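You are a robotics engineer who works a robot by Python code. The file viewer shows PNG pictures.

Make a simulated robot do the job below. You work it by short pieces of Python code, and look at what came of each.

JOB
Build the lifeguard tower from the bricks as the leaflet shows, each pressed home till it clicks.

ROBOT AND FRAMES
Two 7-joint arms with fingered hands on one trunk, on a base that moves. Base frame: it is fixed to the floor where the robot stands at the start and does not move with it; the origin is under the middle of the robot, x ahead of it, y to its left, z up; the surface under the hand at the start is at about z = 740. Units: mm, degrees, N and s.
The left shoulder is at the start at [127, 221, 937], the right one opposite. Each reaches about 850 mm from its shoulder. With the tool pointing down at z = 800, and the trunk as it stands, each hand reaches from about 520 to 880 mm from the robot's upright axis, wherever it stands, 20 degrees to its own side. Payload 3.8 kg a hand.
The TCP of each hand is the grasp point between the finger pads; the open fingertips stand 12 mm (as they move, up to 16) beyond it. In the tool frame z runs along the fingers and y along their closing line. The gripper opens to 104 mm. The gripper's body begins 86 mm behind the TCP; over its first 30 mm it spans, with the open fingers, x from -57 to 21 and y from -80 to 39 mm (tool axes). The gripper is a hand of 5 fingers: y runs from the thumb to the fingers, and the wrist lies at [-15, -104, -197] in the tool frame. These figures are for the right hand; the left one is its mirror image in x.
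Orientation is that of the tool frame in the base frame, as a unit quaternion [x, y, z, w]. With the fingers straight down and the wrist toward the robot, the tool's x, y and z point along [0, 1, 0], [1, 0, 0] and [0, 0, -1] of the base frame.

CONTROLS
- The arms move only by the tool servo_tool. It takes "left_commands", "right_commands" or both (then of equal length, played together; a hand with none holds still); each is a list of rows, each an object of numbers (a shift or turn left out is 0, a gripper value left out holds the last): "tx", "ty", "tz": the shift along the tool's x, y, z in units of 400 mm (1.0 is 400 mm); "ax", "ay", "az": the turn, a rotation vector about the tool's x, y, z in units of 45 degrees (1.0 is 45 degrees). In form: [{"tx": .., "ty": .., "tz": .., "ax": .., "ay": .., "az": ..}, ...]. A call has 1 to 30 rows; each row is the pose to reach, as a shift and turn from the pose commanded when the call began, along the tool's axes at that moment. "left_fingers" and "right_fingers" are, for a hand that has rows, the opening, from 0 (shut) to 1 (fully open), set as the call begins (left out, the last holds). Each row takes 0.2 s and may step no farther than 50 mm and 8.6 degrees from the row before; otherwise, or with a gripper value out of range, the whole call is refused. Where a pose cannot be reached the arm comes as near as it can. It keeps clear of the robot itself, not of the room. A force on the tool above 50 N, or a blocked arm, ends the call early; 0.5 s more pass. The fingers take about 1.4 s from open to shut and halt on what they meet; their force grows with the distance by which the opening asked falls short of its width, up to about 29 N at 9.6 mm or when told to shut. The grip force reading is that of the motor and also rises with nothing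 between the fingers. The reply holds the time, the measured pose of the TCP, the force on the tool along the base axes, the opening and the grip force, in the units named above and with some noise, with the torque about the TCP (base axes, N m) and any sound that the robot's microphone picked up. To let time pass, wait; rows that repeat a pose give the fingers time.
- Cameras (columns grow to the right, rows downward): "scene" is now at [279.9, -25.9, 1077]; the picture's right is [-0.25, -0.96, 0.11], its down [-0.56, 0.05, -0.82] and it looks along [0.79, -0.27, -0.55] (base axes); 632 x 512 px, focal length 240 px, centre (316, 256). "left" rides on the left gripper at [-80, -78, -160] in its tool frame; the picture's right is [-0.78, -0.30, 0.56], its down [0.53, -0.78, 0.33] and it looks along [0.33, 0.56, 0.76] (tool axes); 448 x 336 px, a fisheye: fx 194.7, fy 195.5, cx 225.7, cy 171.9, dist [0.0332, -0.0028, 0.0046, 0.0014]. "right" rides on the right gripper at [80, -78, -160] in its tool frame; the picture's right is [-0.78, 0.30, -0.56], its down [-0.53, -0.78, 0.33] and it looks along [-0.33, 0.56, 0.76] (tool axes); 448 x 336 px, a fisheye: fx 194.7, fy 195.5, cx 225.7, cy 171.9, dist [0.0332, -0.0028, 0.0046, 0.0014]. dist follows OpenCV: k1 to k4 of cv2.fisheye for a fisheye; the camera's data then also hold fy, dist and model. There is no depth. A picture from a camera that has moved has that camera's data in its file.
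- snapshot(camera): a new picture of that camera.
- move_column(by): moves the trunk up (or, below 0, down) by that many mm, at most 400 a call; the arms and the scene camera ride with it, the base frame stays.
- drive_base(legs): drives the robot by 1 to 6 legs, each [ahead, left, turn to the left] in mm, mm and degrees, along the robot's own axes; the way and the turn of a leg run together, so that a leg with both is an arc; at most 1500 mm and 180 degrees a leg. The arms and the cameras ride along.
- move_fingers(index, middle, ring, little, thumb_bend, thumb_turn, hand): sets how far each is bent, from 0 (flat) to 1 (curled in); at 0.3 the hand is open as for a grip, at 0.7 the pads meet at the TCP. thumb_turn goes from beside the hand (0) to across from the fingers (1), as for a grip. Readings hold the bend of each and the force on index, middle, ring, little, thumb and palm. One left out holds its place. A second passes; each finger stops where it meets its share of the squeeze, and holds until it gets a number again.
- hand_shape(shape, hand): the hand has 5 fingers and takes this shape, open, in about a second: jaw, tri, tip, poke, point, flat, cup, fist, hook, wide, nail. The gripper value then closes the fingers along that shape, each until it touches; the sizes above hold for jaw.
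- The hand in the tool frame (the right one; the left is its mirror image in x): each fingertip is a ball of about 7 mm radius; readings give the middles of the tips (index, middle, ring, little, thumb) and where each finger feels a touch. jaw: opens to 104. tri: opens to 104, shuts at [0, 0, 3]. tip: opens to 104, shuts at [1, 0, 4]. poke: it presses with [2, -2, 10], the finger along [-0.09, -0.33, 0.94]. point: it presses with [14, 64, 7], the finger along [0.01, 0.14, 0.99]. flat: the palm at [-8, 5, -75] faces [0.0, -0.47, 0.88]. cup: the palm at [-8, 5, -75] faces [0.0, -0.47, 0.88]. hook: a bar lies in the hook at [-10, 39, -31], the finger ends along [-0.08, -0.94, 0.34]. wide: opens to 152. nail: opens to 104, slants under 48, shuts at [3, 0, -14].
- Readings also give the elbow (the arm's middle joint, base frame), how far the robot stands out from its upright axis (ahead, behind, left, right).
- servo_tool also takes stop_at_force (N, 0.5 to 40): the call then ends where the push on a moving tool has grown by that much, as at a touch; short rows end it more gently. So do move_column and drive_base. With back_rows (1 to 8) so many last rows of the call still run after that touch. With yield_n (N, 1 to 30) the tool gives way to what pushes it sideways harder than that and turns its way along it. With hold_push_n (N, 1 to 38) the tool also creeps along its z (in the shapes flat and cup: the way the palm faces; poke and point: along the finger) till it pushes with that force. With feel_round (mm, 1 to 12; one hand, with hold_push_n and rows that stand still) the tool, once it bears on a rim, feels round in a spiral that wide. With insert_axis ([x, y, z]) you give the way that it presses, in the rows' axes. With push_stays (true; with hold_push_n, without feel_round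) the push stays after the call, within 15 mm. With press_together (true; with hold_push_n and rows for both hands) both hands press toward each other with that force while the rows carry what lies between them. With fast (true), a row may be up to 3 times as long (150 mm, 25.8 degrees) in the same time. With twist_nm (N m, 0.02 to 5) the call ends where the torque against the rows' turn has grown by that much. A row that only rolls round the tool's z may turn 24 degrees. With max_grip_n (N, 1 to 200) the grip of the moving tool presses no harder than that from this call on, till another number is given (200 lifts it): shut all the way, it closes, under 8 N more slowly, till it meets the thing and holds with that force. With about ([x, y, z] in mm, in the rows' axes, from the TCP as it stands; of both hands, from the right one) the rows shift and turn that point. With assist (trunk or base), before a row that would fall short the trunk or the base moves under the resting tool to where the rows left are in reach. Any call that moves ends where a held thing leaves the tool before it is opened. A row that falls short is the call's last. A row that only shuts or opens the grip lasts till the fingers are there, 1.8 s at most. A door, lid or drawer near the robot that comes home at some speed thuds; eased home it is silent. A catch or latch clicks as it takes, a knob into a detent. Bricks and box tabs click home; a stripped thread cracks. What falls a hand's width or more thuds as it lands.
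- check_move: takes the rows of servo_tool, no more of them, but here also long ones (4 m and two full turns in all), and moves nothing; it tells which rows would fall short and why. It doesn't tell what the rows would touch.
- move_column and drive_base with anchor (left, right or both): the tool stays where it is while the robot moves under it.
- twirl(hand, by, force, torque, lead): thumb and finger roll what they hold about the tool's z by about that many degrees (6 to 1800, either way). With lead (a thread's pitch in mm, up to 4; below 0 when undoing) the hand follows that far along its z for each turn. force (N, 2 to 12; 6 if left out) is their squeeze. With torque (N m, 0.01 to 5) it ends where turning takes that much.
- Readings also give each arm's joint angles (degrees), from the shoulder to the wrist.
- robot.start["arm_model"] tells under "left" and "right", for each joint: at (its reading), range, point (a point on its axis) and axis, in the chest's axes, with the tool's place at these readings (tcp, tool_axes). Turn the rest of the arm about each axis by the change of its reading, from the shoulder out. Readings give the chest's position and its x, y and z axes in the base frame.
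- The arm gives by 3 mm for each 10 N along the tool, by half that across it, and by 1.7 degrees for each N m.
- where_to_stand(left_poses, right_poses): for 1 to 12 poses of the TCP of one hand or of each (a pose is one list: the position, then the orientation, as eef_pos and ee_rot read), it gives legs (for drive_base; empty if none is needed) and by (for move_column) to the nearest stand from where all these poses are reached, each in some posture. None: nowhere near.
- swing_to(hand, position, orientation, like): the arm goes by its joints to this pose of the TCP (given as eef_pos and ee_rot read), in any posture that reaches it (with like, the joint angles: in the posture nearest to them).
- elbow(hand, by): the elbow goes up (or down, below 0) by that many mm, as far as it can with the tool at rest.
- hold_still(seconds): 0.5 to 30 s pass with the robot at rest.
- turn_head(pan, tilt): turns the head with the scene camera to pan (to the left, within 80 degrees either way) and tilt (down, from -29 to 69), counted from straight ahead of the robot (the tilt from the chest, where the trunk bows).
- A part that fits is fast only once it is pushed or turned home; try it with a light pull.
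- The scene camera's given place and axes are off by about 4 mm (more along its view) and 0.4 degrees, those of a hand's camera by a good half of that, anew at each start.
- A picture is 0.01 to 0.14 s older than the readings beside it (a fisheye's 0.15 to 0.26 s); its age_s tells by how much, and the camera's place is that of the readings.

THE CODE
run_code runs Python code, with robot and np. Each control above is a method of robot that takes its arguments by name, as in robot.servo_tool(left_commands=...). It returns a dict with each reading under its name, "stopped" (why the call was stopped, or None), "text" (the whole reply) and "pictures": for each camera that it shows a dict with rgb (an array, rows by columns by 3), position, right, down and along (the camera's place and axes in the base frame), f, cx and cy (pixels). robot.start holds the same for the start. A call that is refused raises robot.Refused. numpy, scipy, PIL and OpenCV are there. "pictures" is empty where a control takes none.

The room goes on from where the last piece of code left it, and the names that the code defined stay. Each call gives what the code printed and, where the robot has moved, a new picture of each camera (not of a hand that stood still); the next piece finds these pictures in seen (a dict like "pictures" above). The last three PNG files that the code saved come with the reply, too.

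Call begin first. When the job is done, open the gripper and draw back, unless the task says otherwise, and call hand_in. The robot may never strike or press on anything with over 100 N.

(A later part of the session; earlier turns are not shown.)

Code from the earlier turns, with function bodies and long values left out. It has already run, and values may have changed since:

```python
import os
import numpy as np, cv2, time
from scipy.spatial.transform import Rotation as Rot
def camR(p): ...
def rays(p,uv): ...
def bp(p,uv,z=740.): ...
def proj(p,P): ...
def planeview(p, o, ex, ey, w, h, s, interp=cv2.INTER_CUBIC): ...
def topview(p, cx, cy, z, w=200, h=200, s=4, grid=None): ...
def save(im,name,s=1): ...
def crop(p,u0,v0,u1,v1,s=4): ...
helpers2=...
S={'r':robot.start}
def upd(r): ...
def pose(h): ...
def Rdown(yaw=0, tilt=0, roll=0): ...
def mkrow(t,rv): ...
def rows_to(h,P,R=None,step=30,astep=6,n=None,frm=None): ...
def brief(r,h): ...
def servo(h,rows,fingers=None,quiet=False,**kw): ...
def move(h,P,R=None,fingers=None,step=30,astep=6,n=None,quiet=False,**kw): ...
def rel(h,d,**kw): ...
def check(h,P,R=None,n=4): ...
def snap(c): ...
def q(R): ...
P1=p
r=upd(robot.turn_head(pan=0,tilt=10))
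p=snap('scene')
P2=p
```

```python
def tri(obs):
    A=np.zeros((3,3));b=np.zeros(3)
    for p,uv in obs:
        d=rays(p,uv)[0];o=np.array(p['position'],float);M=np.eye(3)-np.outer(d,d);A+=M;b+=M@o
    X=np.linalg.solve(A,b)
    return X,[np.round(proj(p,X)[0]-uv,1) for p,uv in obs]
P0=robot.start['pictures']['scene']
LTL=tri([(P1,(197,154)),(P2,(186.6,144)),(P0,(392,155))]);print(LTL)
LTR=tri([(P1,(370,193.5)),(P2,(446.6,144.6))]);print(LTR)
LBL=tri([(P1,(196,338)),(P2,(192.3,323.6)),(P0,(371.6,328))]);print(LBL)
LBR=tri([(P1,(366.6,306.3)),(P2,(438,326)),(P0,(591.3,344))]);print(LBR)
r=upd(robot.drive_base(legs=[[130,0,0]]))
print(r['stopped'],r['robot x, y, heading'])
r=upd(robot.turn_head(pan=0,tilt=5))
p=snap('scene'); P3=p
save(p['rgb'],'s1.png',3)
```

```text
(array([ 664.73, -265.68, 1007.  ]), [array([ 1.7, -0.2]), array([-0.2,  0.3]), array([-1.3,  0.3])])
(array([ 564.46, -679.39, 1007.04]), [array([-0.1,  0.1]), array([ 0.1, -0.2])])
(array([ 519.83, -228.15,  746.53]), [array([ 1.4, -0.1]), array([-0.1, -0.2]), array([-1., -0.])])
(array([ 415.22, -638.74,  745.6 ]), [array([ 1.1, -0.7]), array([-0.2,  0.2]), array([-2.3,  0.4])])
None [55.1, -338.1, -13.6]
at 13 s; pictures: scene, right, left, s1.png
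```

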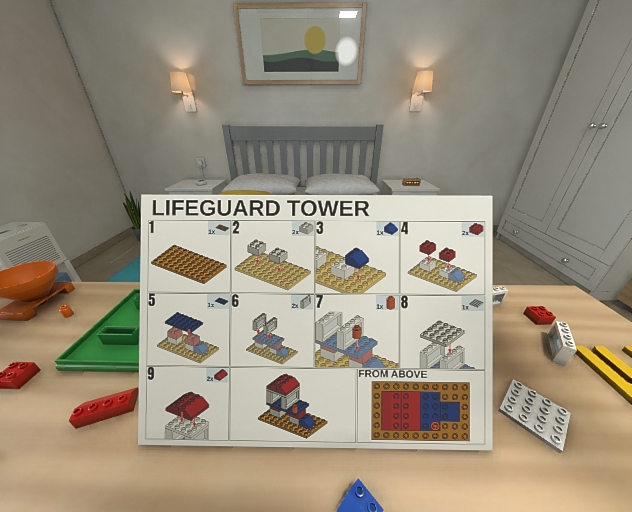

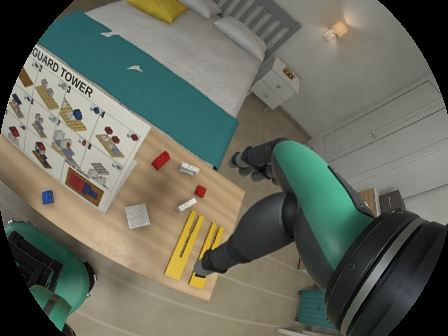

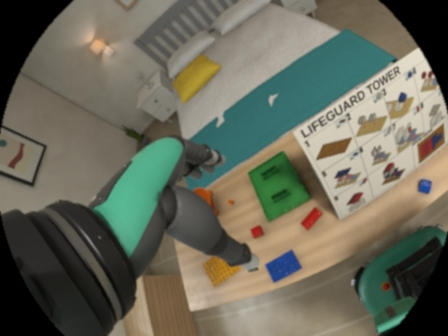

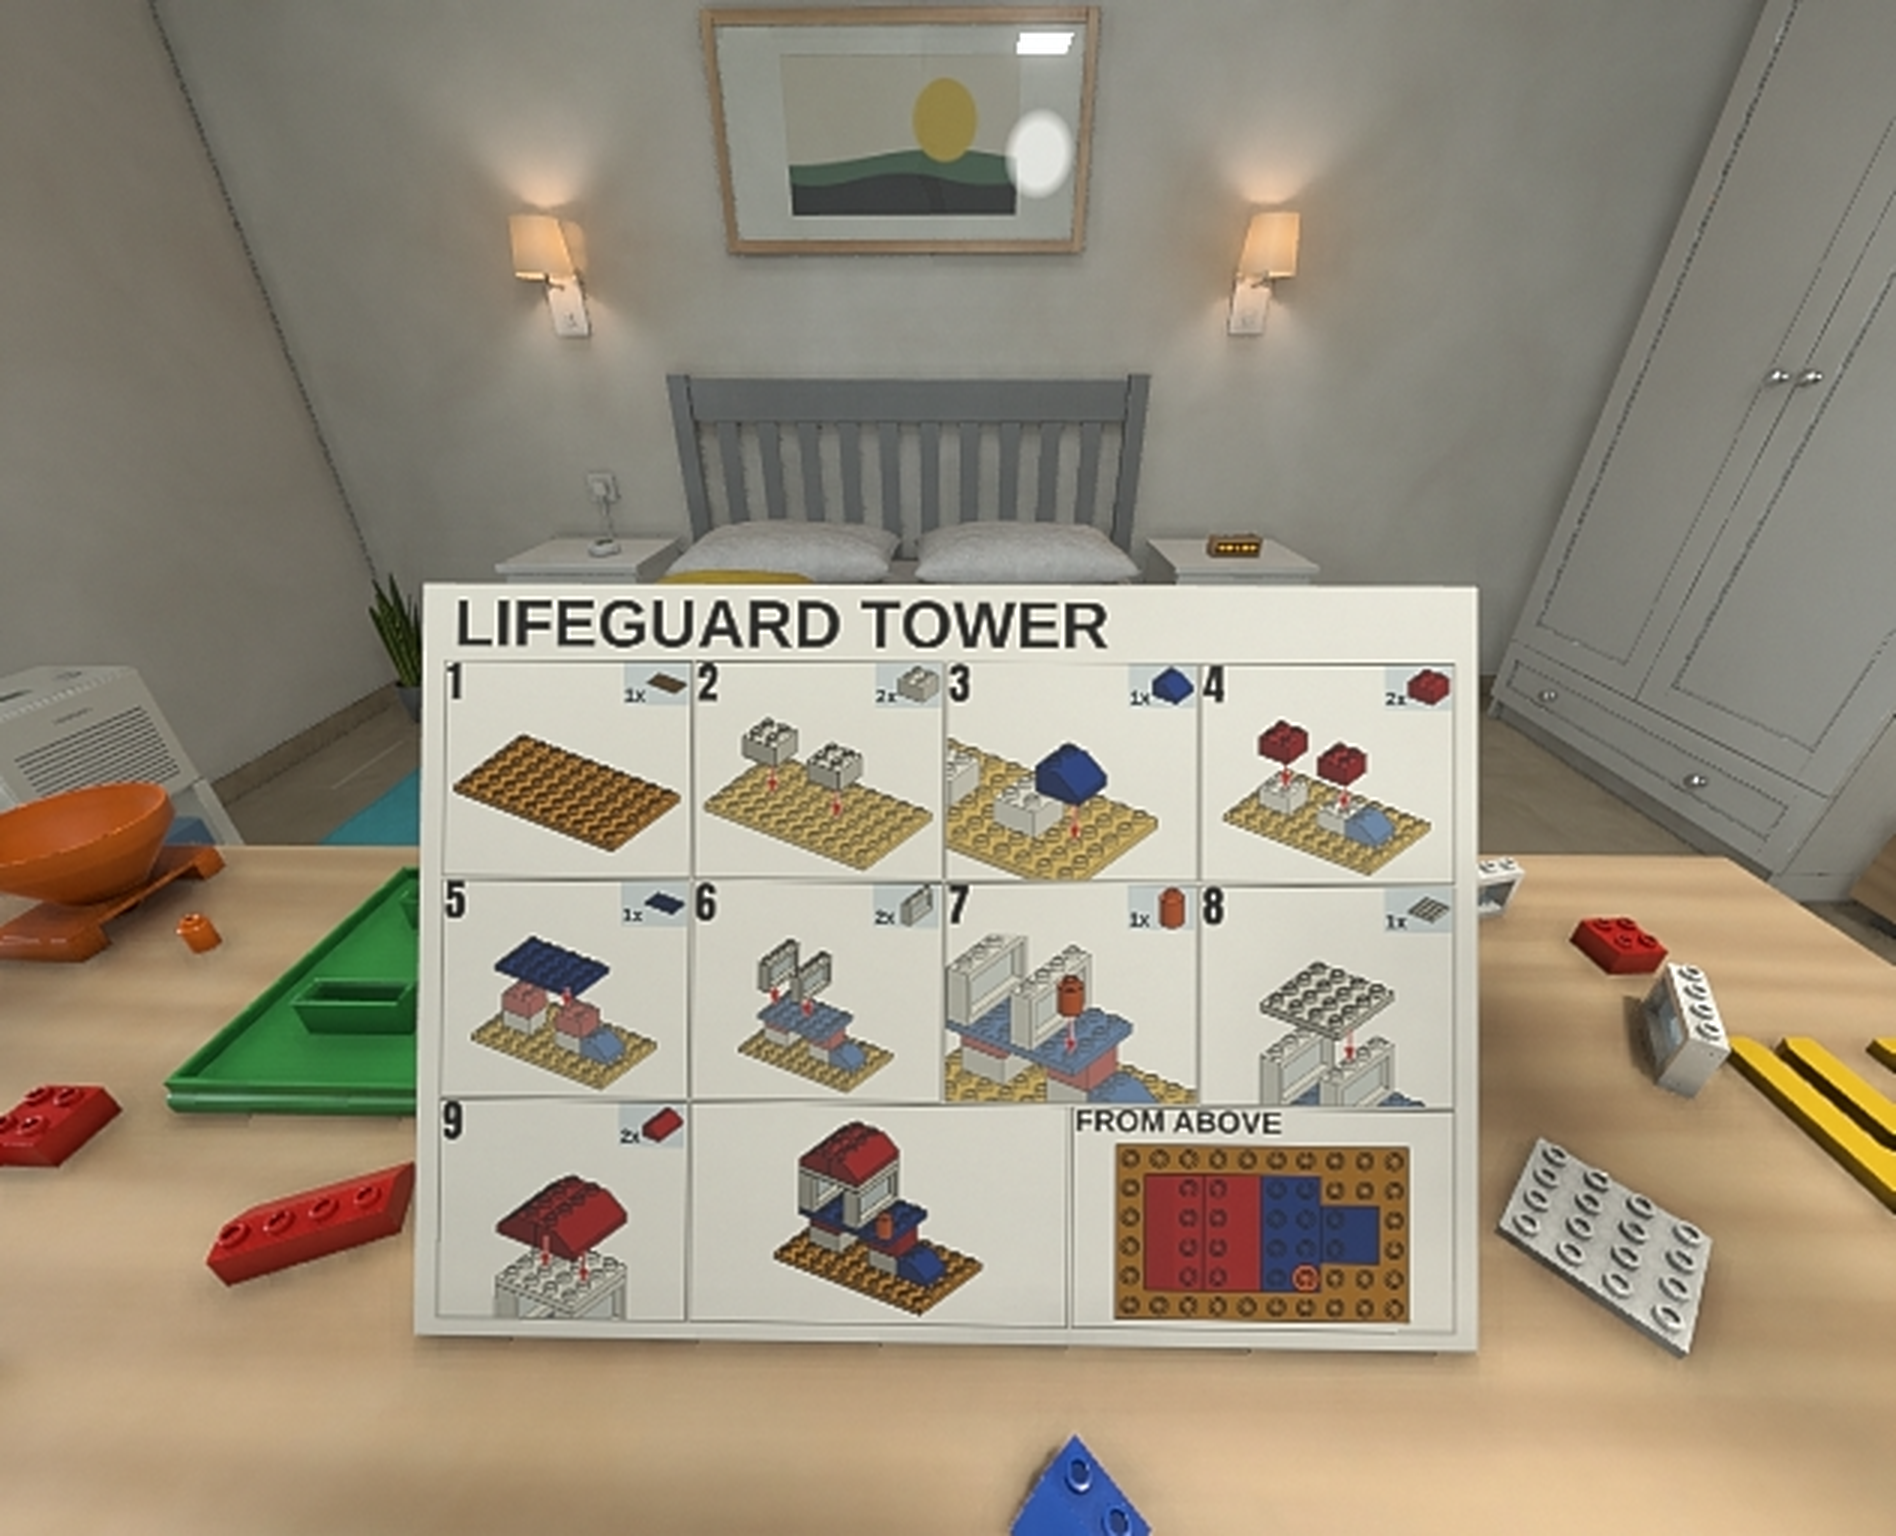

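```python
TL=np.array(LTL[0]);TR=np.array(LTR[0]);BL=np.array(LBL[0]);BR=np.array(LBR[0])
ex=(TR-TL+BR-BL);ex/=np.linalg.norm(ex);ey=(BL-TL+BR-TR);ey-=ex*(ey@ex);ey/=np.linalg.norm(ey)
print(np.linalg.norm(TR-TL),np.linalg.norm(BL-TL))
LP=[P3]
for pan,tilt in [(14,22),(14,-5),(-14,-5),(-14,22),(0,25),(20,8),(-20,8),(0,-10)]:
    upd(robot.turn_head(pan=pan,tilt=tilt)); LP.append(snap('scene'))
s=4
ims=[planeview(p,TL-5*ex-5*ey,ex,ey,435,310,s) for p in LP]
ref=cv2.cvtColor(ims[0],cv2.COLOR_RGB2GRAY).astype(np.float32)
al=[]
for im in ims:
    g=cv2.cvtColor(im,cv2.COLOR_RGB2GRAY).astype(np.float32)
    W=np.eye(3,dtype=np.float32)
    try:
        cc,W=cv2.findTransformECC(ref,g,W,cv2.MOTION_HOMOGRAPHY,(3,60,1e-6),None,7)
    except Exception as e: print(e);continue
    print(cc)
    if cc>0.85: al.append(cv2.warpPerspective(im,W,im.shape[1::-1],flags=cv2.INTER_CUBIC|cv2.WARP_INVERSE_MAP).astype(np.float32))
M=np.mean(al,0)
Ms=np.clip(M+1.2*(M-cv2.GaussianBlur(M,(0,0),2.5)),0,255).astype(np.uint8)
save(Ms,'leaf.png')
save(Ms[130:500,430:1740],'leaf1.png',1.4)
save(Ms[480:850,30:1740],'leaf2.png',1.1)
```

```text
425.69379797666824 300.4091066501087
1.0000000012706354
0.7991703870123648
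0.6603953209434471
0.6324431258317254
0.8445212179433667
0.981222108486842
0.4855309065188625
0.593769556110368
0.572425855216072
at 24 s; pictures: scene, leaf.png, leaf1.png, leaf2.png
```

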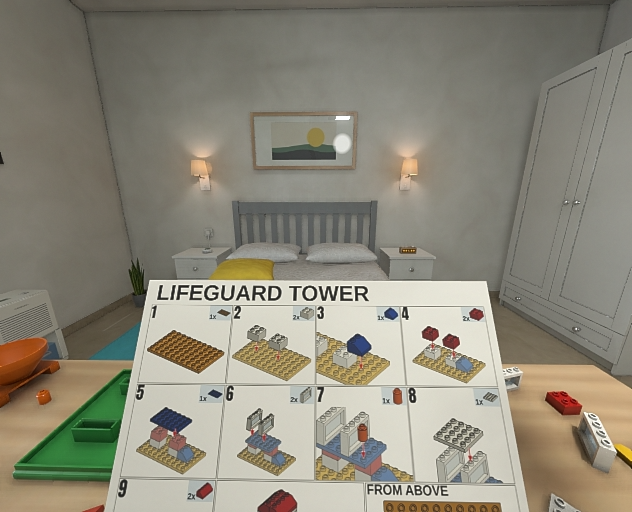

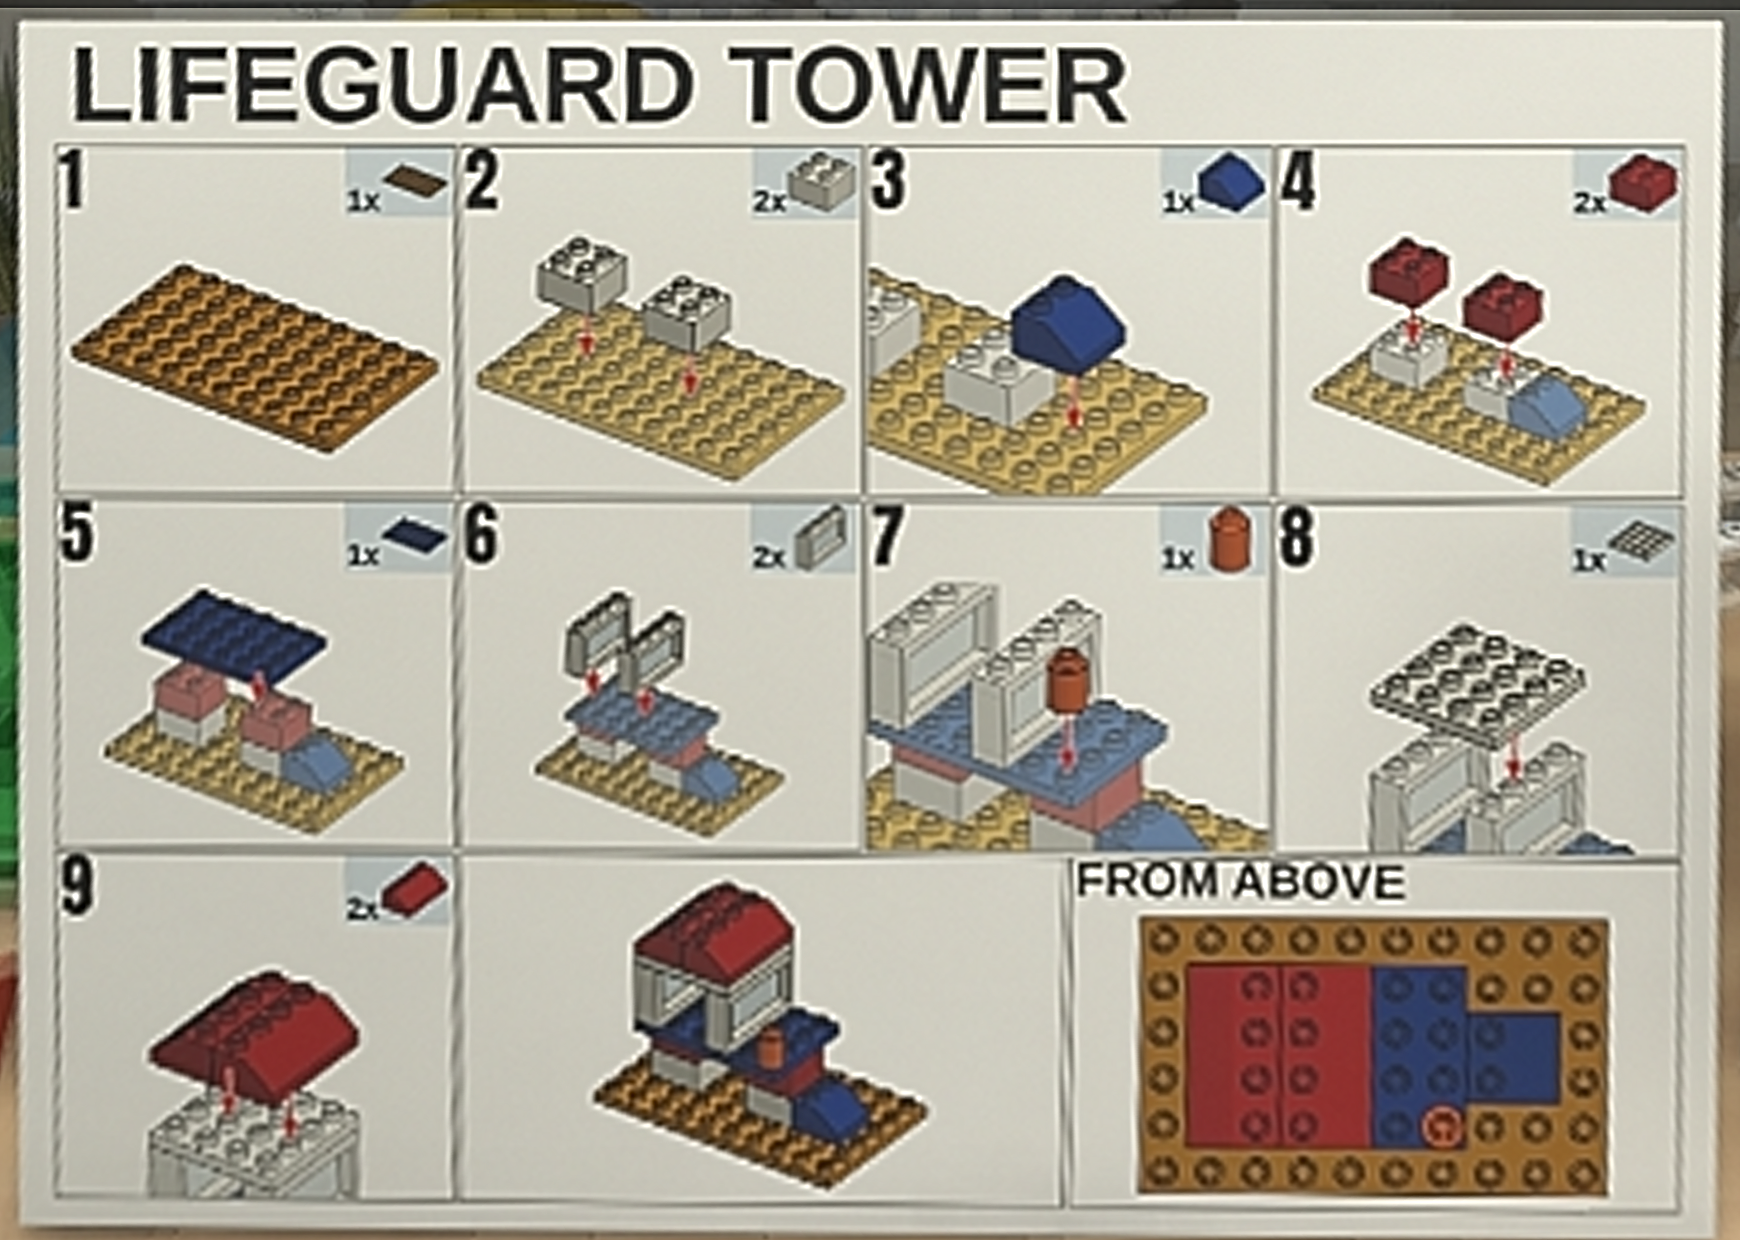

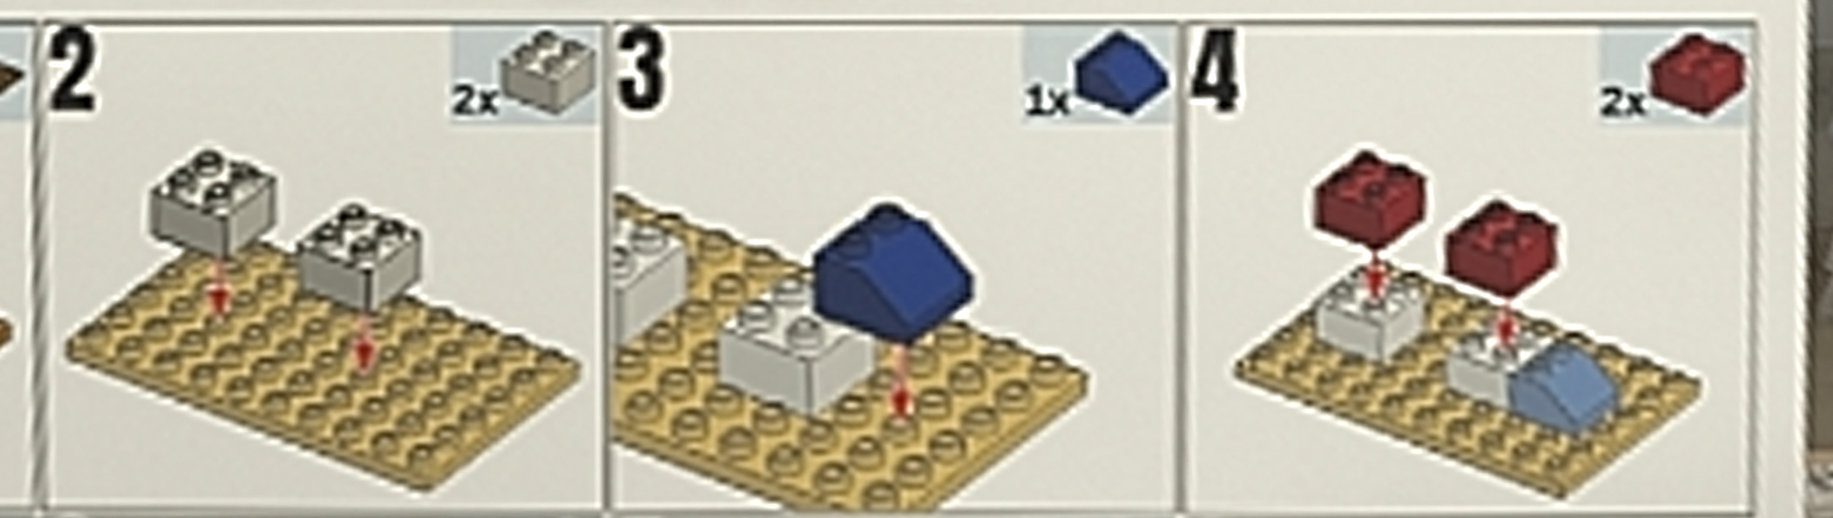

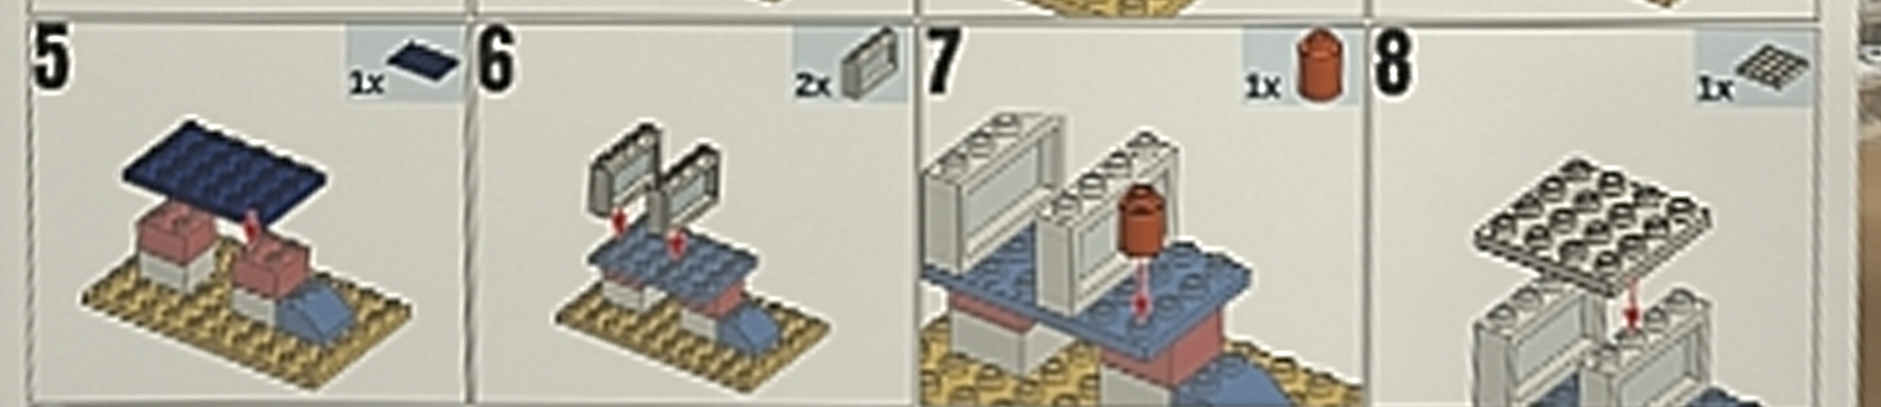

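```python
r=upd(robot.drive_base(legs=[[-100,0,0],[0,-300,0]]))
print(r['stopped'],r['robot x, y, heading'])
r=upd(robot.move_column(by=150)); print(r['text'])
r=upd(robot.turn_head(pan=0,tilt=25))
p=snap('scene'); P4=p
save(p['rgb'],'s1.png',2.5)
save(topview(p,480,-850,745,w=700,h=600,s=2,grid=100),'t0.png')
```

```text
None [-107.2, -597.4, -13.3]
t: 28.9
left_eef_pos: [397.8, -398.4, 1302.4]
left_ee_rot: [0.786, 0.618, -0.001, 0.001]
left_contact_force: [0.3, 0.0, 0.4]
left_moment: [0.03, 0.0, 0.0]
left_finger_gap: 103.8
left_grip_force: 0.0
left_shape: jaw
left_bend: [0.3, 0.3, 0.3, 0.3, 0.3, 0.97]
left_finger forces: [0.1, 0.0, 0.0, 0.1, 0.0, 0.0]
left_fingertips: [[-6.9, 58.1, 3.1], [10.9, 59.1, 3.1], [27.5, 60.2, 0.4], [42.8, 57.2, -19.1], [0.5, -58.5, 3.1]]
left_joint angles: [131.4, 56.4, -59.6, 88.2, 85.8, -115.4, 30.1]
left_elbow: [196.9, -208.4, 1226.1]
right_eef_pos: [233.7, -1019.1, 1316.8]
right_ee_rot: [0.784, 0.62, -0.002, -0.002]
right_contact_force: [-0.7, 0.2, 0.4]
right_moment: [0.02, 0.02, 0.04]
right_finger_gap: 103.7
right_grip_force: 0.0
right_shape: jaw
right_bend: [0.3, 0.3, 0.3, 0.3, 0.3, 0.97]
right_finger forces: [0.1, 0.0, 0.0, 0.0, 0.1, 0.0]
right_fingertips: [[5.7, 57.8, 2.6], [-11.7, 58.9, 3.6], [-28.6, 58.7, -0.7], [-42.6, 57.4, -18.5], [0.0, -59.2, 2.3]]
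right_joint angles: [11.9, 129.9, 38.0, 86.1, 121.9, -88.4, 19.8]
right_elbow: [-136.9, -1037.0, 1323.1]
trunk travel left (down, up): [-201.0, 255.0]
robot x, y, heading: [-107.0, -597.2, -13.3]
stands out: [524.0, 348.0, 524.0, 510.0]
chest position: [-89.3, -602.4, 1124.5]
chest axes: [[0.9577, -0.2284, -0.1752], [0.232, 0.9727, 0.0], [0.1704, -0.0406, 0.9845]]
head pan, tilt: [0.1, -10.0]
at 30 s; pictures: scene, right, left, s1.png, t0.png
```

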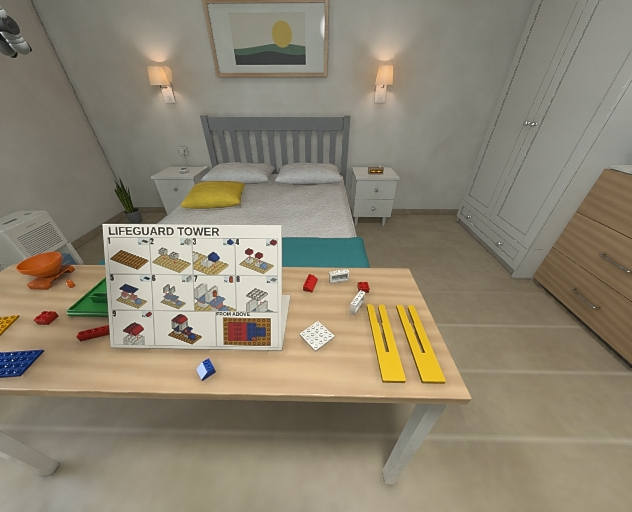

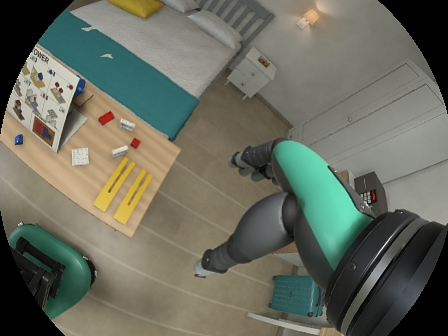

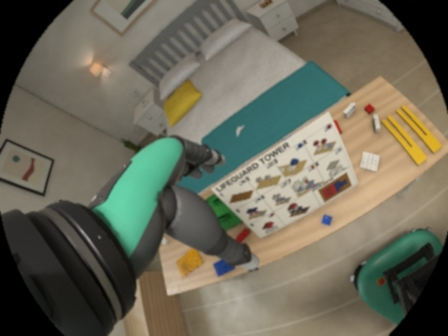

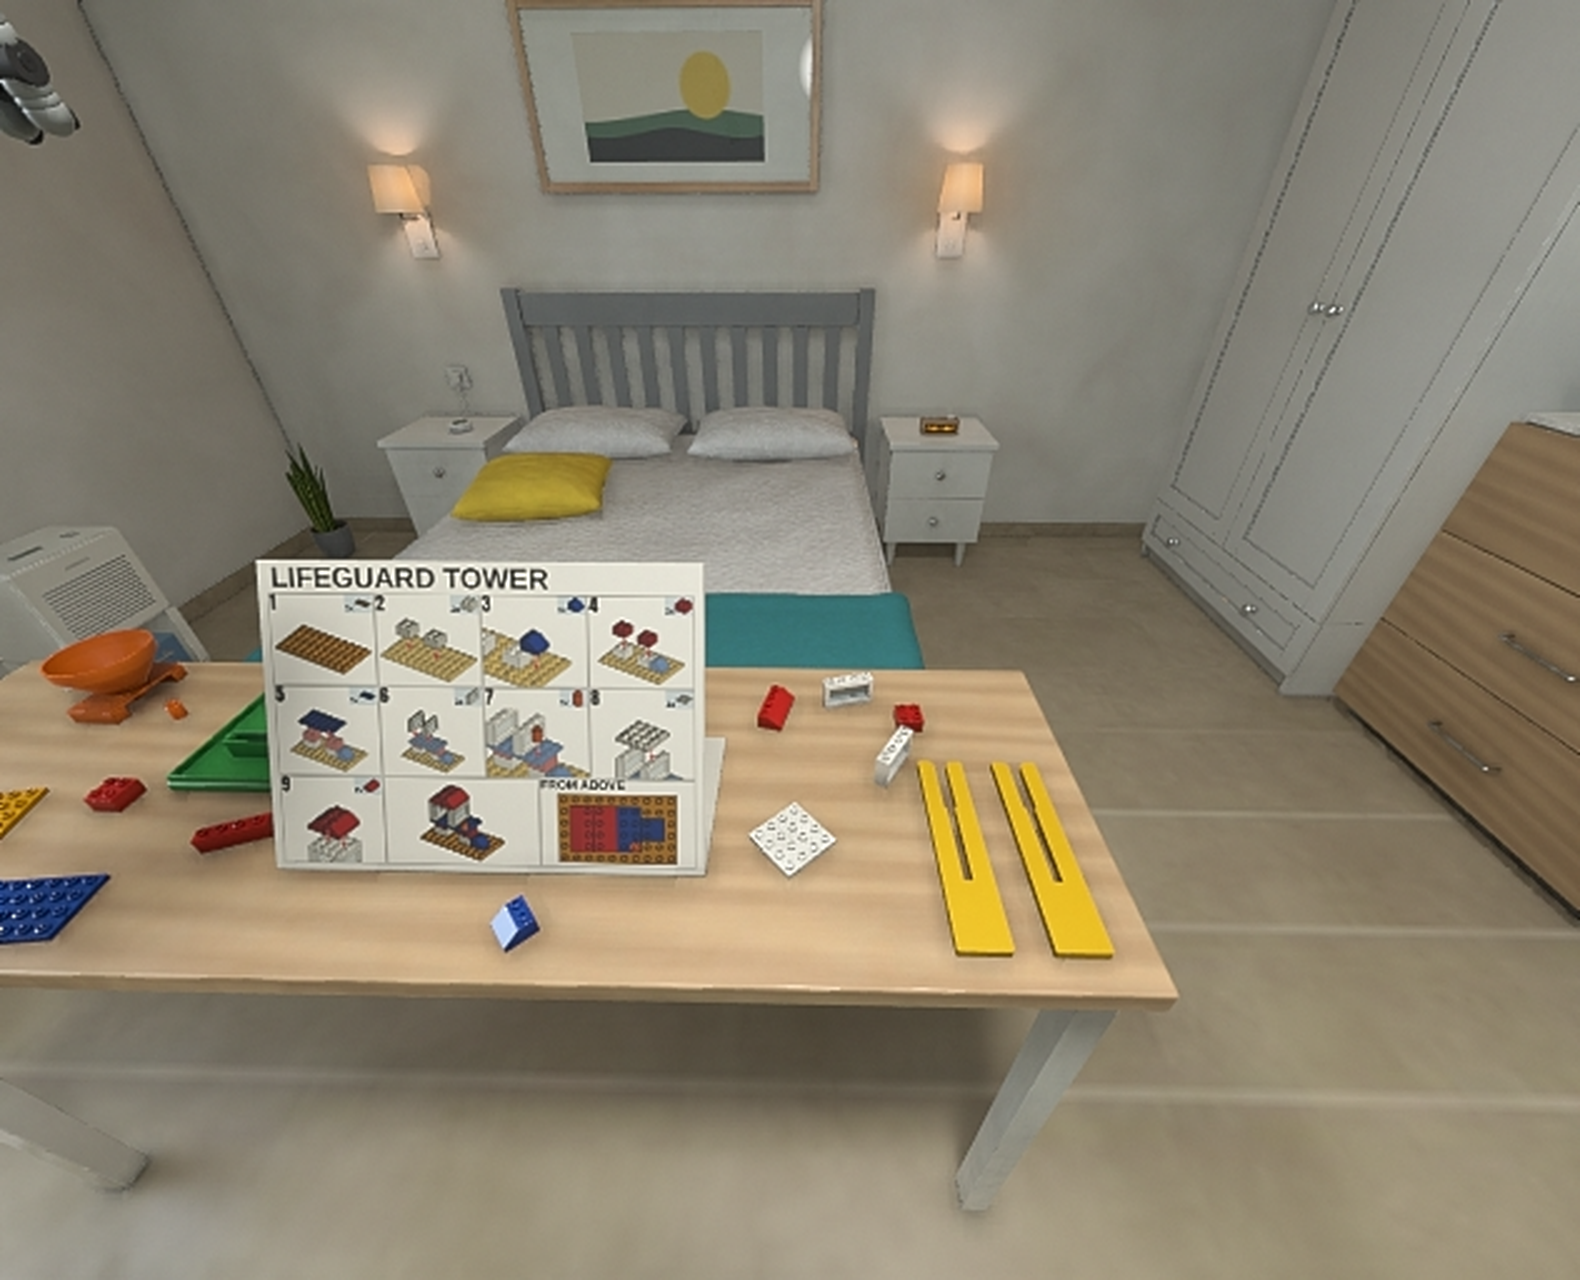

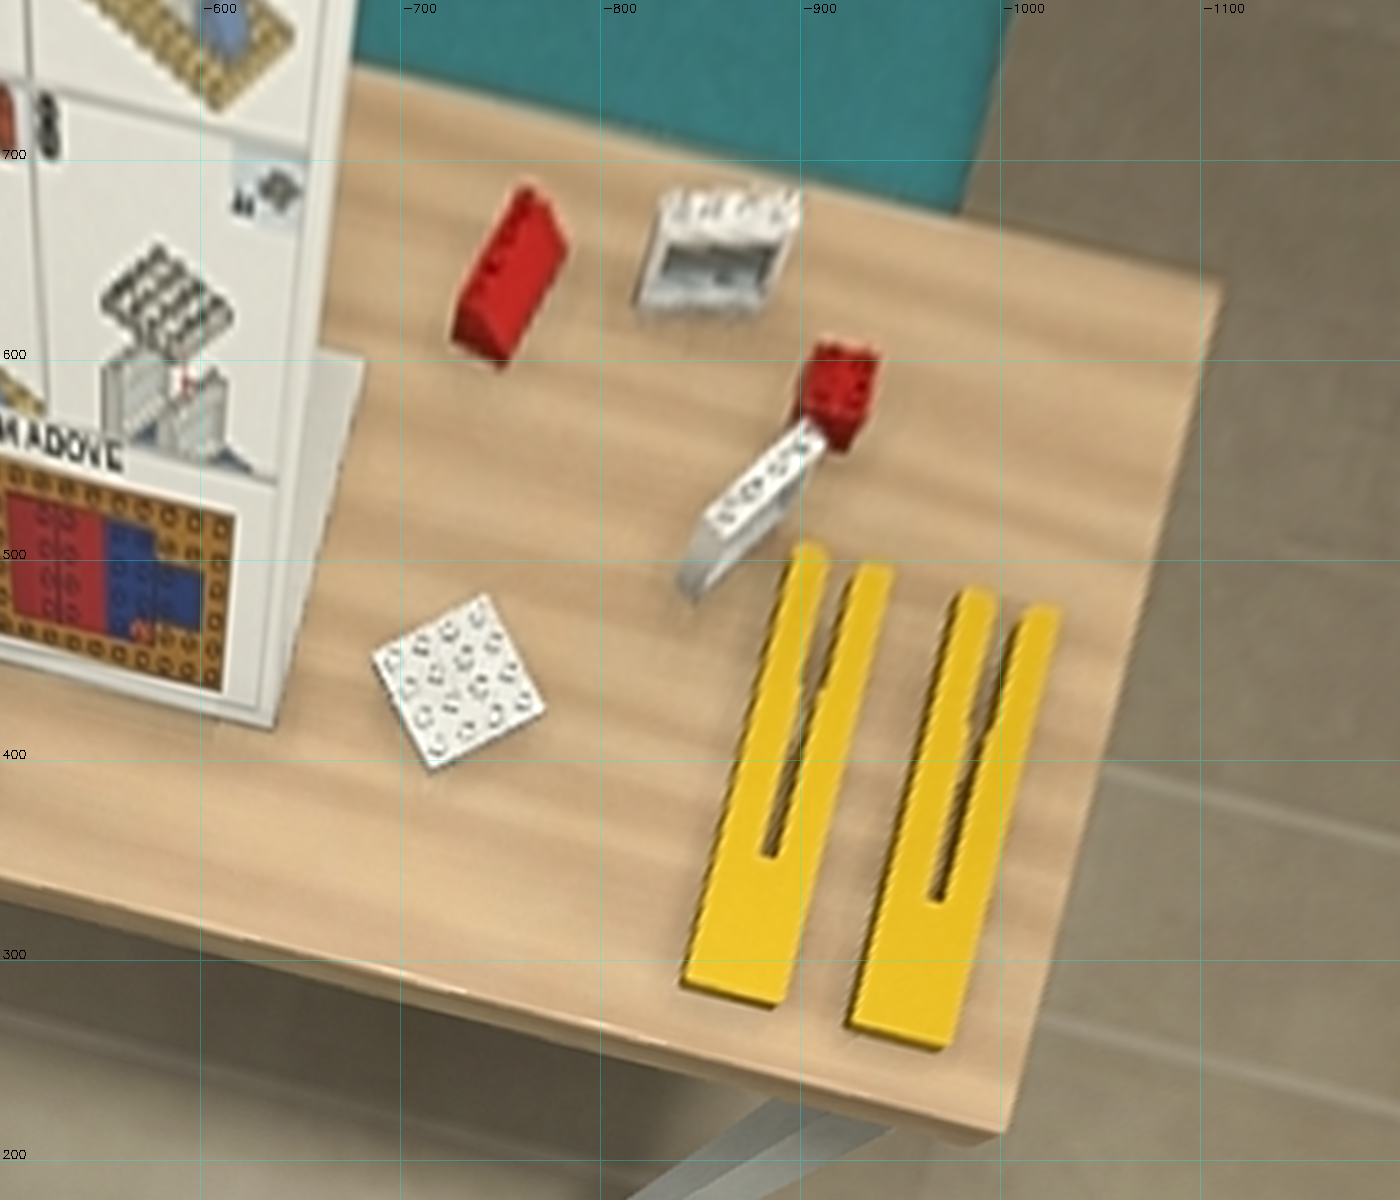

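```python
r=upd(robot.drive_base(legs=[[0,600,0]]))
print(r['stopped'],r['robot x, y, heading'])
r=upd(robot.turn_head(pan=70,tilt=35))
p=snap('scene'); P5=p
save(p['rgb'],'s1.png',2)
```

```text
None [31.7, -24.2, -14.2]
at 36 s; pictures: scene, right, left, s1.png
```

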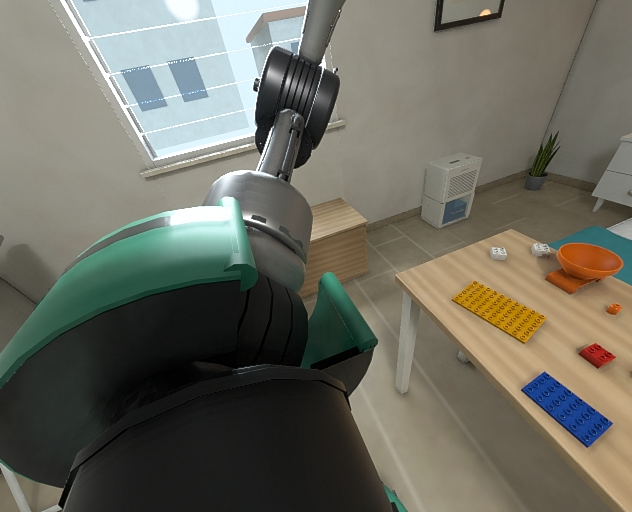

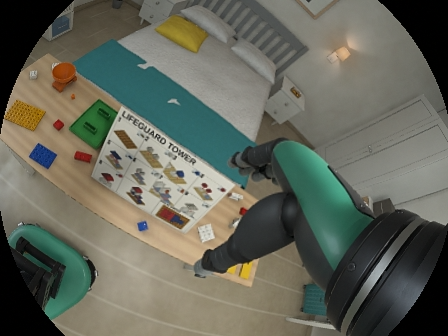

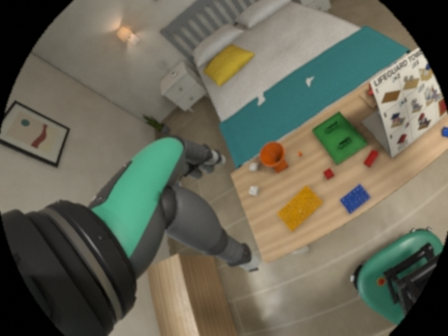

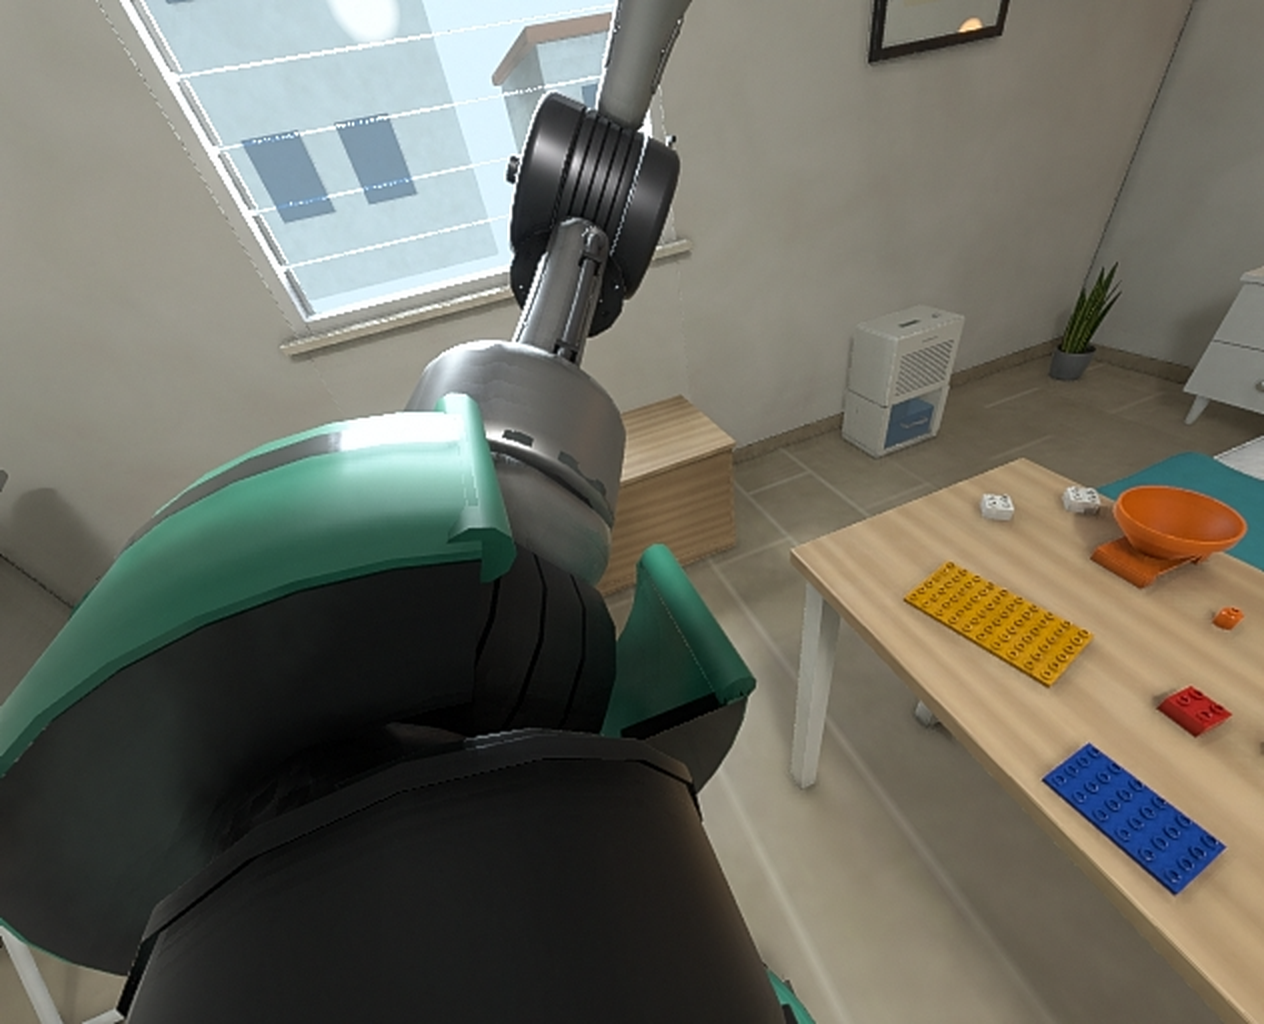

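```python
A=np.radians(-14.0); nT=np.array([np.cos(A),np.sin(A)]); lT=np.array([-np.sin(A),np.cos(A)])
def uv_(P): return np.array([P[0]*nT[0]+P[1]*nT[1],P[0]*lT[0]+P[1]*lT[1]])
for n,uv,z in [('chest',(367,271),0),('chest2',(303,298),0),('leg',(402,393),0),('tc',(395,275),742),('tc2',(511,229),742),('w1',(499,251),762),('w2',(541,247),762),('or',(614,305),762),('red',(598,352),762)]:
    X=bp(P5,uv,z)[0];print(n,X,uv_(X))
poses=[[652,152,760]+q(Rdown(0)),[652,152,950]+q(Rdown(0))]
r=robot.where_to_stand(right_poses=poses);print(r['text'])
poses=[[840,250,760]+q(Rdown(20)),[930,180,760]+q(Rdown(20))]
r=robot.where_to_stand(right_poses=poses);print(r['text'])
save(topview(P5,750,100,745,w=600,h=550,s=2,grid=100),'t0.png')
```

```text
chest [1060.02 1045.63    0.  ] [ 775.57 1271.01]
chest2 [ 548.65 1153.3     0.  ] [ 253.35 1251.78]
leg [593.44 319.56   0.  ] [498.5  453.63]
tc [573.19 379.76 742.  ] [464.3  507.15]
tc2 [997.03 271.93 742.  ] [901.63 505.06]
w1 [837.13 233.7  762.  ] [755.73 429.28]
w2 [924.52 168.65 762.  ] [856.26 387.3 ]
or [808.46  -6.2  762.  ] [785.95 189.57]
red [661.52 -23.85 762.  ] [647.64 136.89]
legs: [[150.0, 150.0, 0.0]]
by: 0.0
legs: [[225.0, 225.0, 0.0], [0.0, 0.0, 15.0]]
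by: -100.0
at 36 s; pictures: scene, t0.png
```

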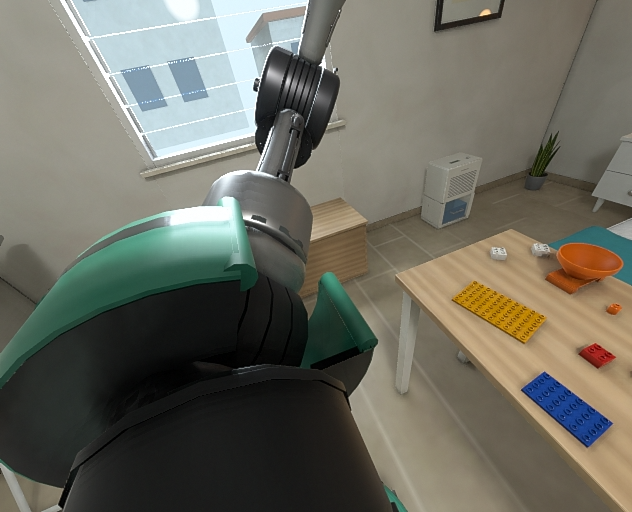

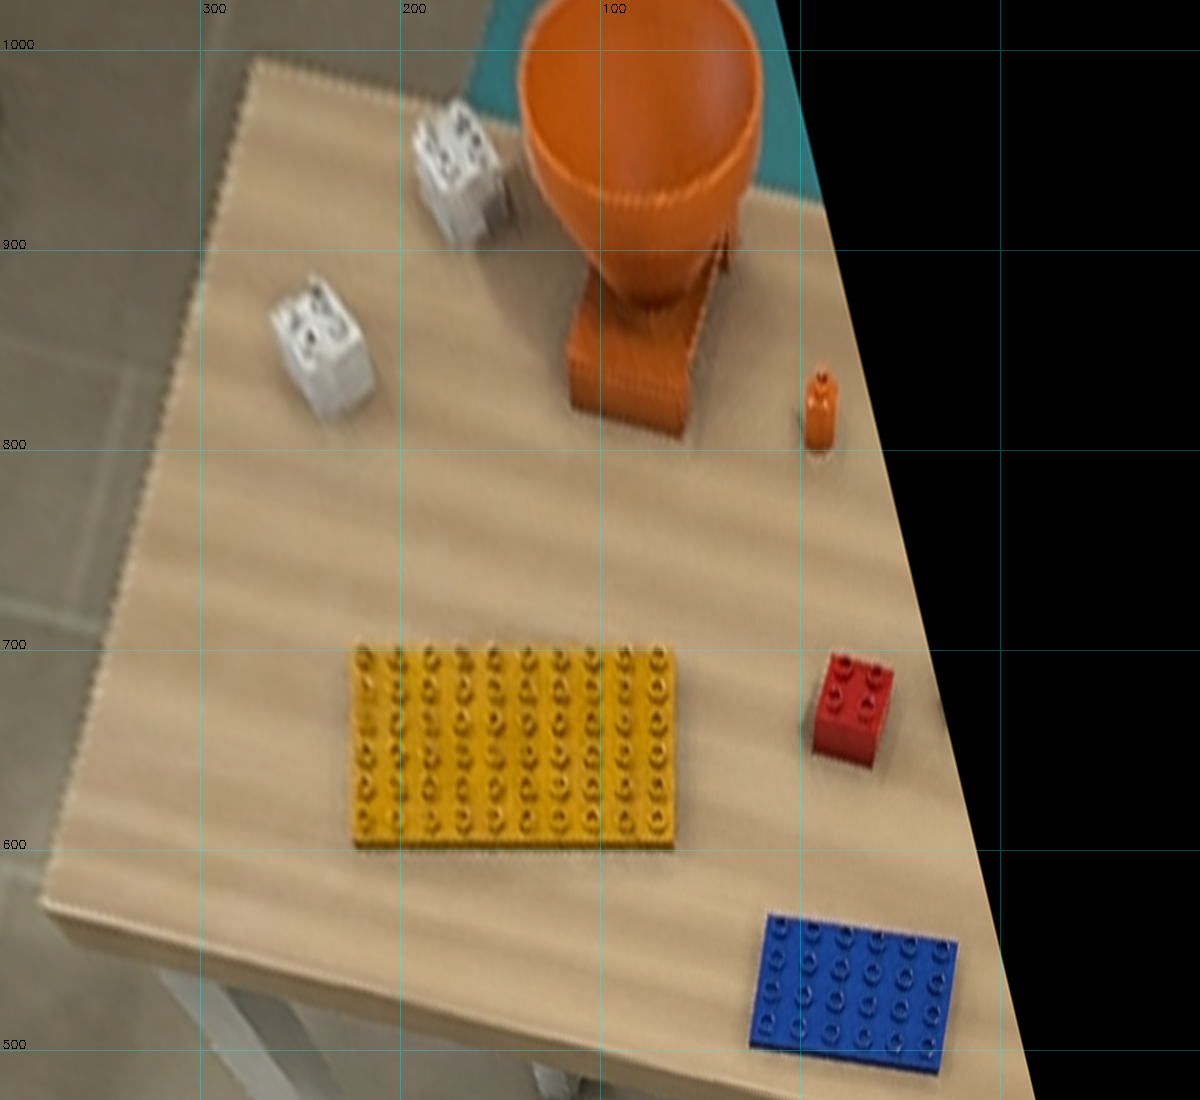

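```python
import importlib.util, shutil
print([m for m in ['numba','skimage','matplotlib','torch'] if importlib.util.find_spec(m)], shutil.which('gcc'), os.cpu_count())
def goto(x,y,hd,**kw):
    X,Y,H=S['r']['robot x, y, heading']; a=np.radians(H)
    d=np.array([x-X,y-Y]); ah=d@[np.cos(a),np.sin(a)]; lf=d@[-np.sin(a),np.cos(a)]
    legs=[]
    if np.hypot(ah,lf)>3: legs.append([float(ah),float(lf),0.])
    if abs(hd-H)>0.7: legs.append([0.,0.,float(hd-H)])
    r=upd(robot.drive_base(legs=legs,**kw)); print('drive',r['stopped'],r['robot x, y, heading'],[l for l in r['text'].split('\n') if not (l.startswith(('left_','right_','t:','trunk travel','robot x','stands out','chest ','head pan')))]); return r
r=goto(40,310,-3)
r=upd(robot.turn_head(pan=-10,tilt=35))
print(r['text'])
for P,y in [([651,143,950],0),([651,143,765],0),([651,143,765],45),([651,143,765],-45),([651,143,765],90),([837,233,760],30),([925,168,760],30)]:
    print(P,y,check('right',P,Rdown(y),n=6).split('\n')[0])
```

```text
[] None 2
drive None [35.8, 303.0, -2.4] []
t: 41.6
left_eef_pos: [491.5, 598.1, 1303.5]
left_ee_rot: [0.722, 0.692, 0.0, 0.003]
left_contact_force: [-0.3, -0.7, 0.5]
left_moment: [0.0, 0.03, -0.03]
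left_finger_gap: 103.8
left_grip_force: 0.1
left_shape: jaw
left_bend: [0.3, 0.3, 0.3, 0.3, 0.3, 0.97]
left_finger forces: [0.1, 0.0, 0.0, 0.0, 0.0, 0.0]
left_fingertips: [[-6.9, 58.1, 3.1], [10.9, 59.1, 3.1], [27.5, 60.2, 0.4], [42.8, 57.2, -19.1], [0.5, -58.5, 3.1]]
left_joint angles: [131.4, 56.4, -59.5, 88.2, 85.8, -115.3, 30.1]
left_elbow: [258.5, 747.4, 1225.5]
right_eef_pos: [450.2, -42.9, 1318.1]
right_ee_rot: [0.721, 0.693, -0.002, 0.0]
right_contact_force: [0.1, 0.6, 0.1]
right_moment: [0.0, 0.01, 0.01]
right_finger_gap: 103.7
right_grip_force: 0.0
right_shape: jaw
right_bend: [0.3, 0.3, 0.3, 0.3, 0.3, 0.97]
right_finger forces: [0.0, 0.0, 0.0, 0.1, 0.0, 0.1]
right_fingertips: [[5.7, 57.8, 2.6], [-11.7, 58.9, 3.6], [-28.6, 58.7, -0.7], [-42.6, 57.4, -18.5], [0.0, -59.2, 2.3]]
right_joint angles: [12.0, 129.9, 38.0, 86.0, 121.9, -88.4, 19.8]
right_elbow: [93.0, -129.3, 1320.3]
trunk travel left (down, up): [-199.0, 258.0]
robot x, y, heading: [35.8, 303.2, -2.5]
stands out: [522.0, 355.0, 524.0, 510.0]
chest position: [53.3, 304.2, 1124.2]
chest axes: [[0.9839, -0.0411, -0.174], [0.0417, 0.9991, 0.0], [0.1738, -0.0072, 0.9848]]
head pan, tilt: [-9.9, 35.0]
[651, 143, 950] 0 every row is in reach
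[651, 143, 765] 0 right hand would fall short: row 6 (row 6: joint 1, 2 at its end (1 is at the shoulder); short by 23.0 mm and 0.0 degrees; another posture of the arm reaches the last pose; with assist the robot looks for a place from which the rows are in reach)
[651, 143, 765] 45 right hand would fall short: row 6 (row 6: joint 1, 2 at its end (1 is at the shoulder); short by 16.0 mm and 1.0 degrees; another posture of the arm reaches the last pose; with assist the robot looks for a place from which the rows are in reach)
[651, 143, 765] -45 right hand would fall short: row 6 (row 6: joint 1, 2 at its end (1 is at the shoulder); short by 89.0 mm and 6.0 degrees; another posture of the arm reaches the last pose; with assist the robot looks for a place from which the rows are in reach)
[651, 143, 765] 90 right hand would fall short: row 6 (row 6: joint 1, 2 at its end (1 is at the shoulder); short by 69.0 mm and 10.0 degrees; another posture of the arm reaches the last pose; with assist the robot looks for a place from which the rows are in reach)
[837, 233, 760] 30 right hand would fall short: row 5, 6 (row 5: joint 1, 2 at its end (1 is at the shoulder); short by 113.0 mm and 5.0 degrees; the last pose is in reach with the trunk moved by -150.0 mm; with assist the robot looks for a place from which the rows are in reach)
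[925, 168, 760] 30 right hand would fall short: row 4, 5, 6 (row 4: joint 1, 2 at its end (1 is at the shoulder); short by 42.0 mm and 2.0 degrees; no clear posture reaches the last pose from here; it does with the base 200.0 mm ahead and 0.0 to the left and the trunk moved by -150.0; with assist the robot looks for a place from which the rows are in reach)
at 42 s; pictures: scene, right, left
```

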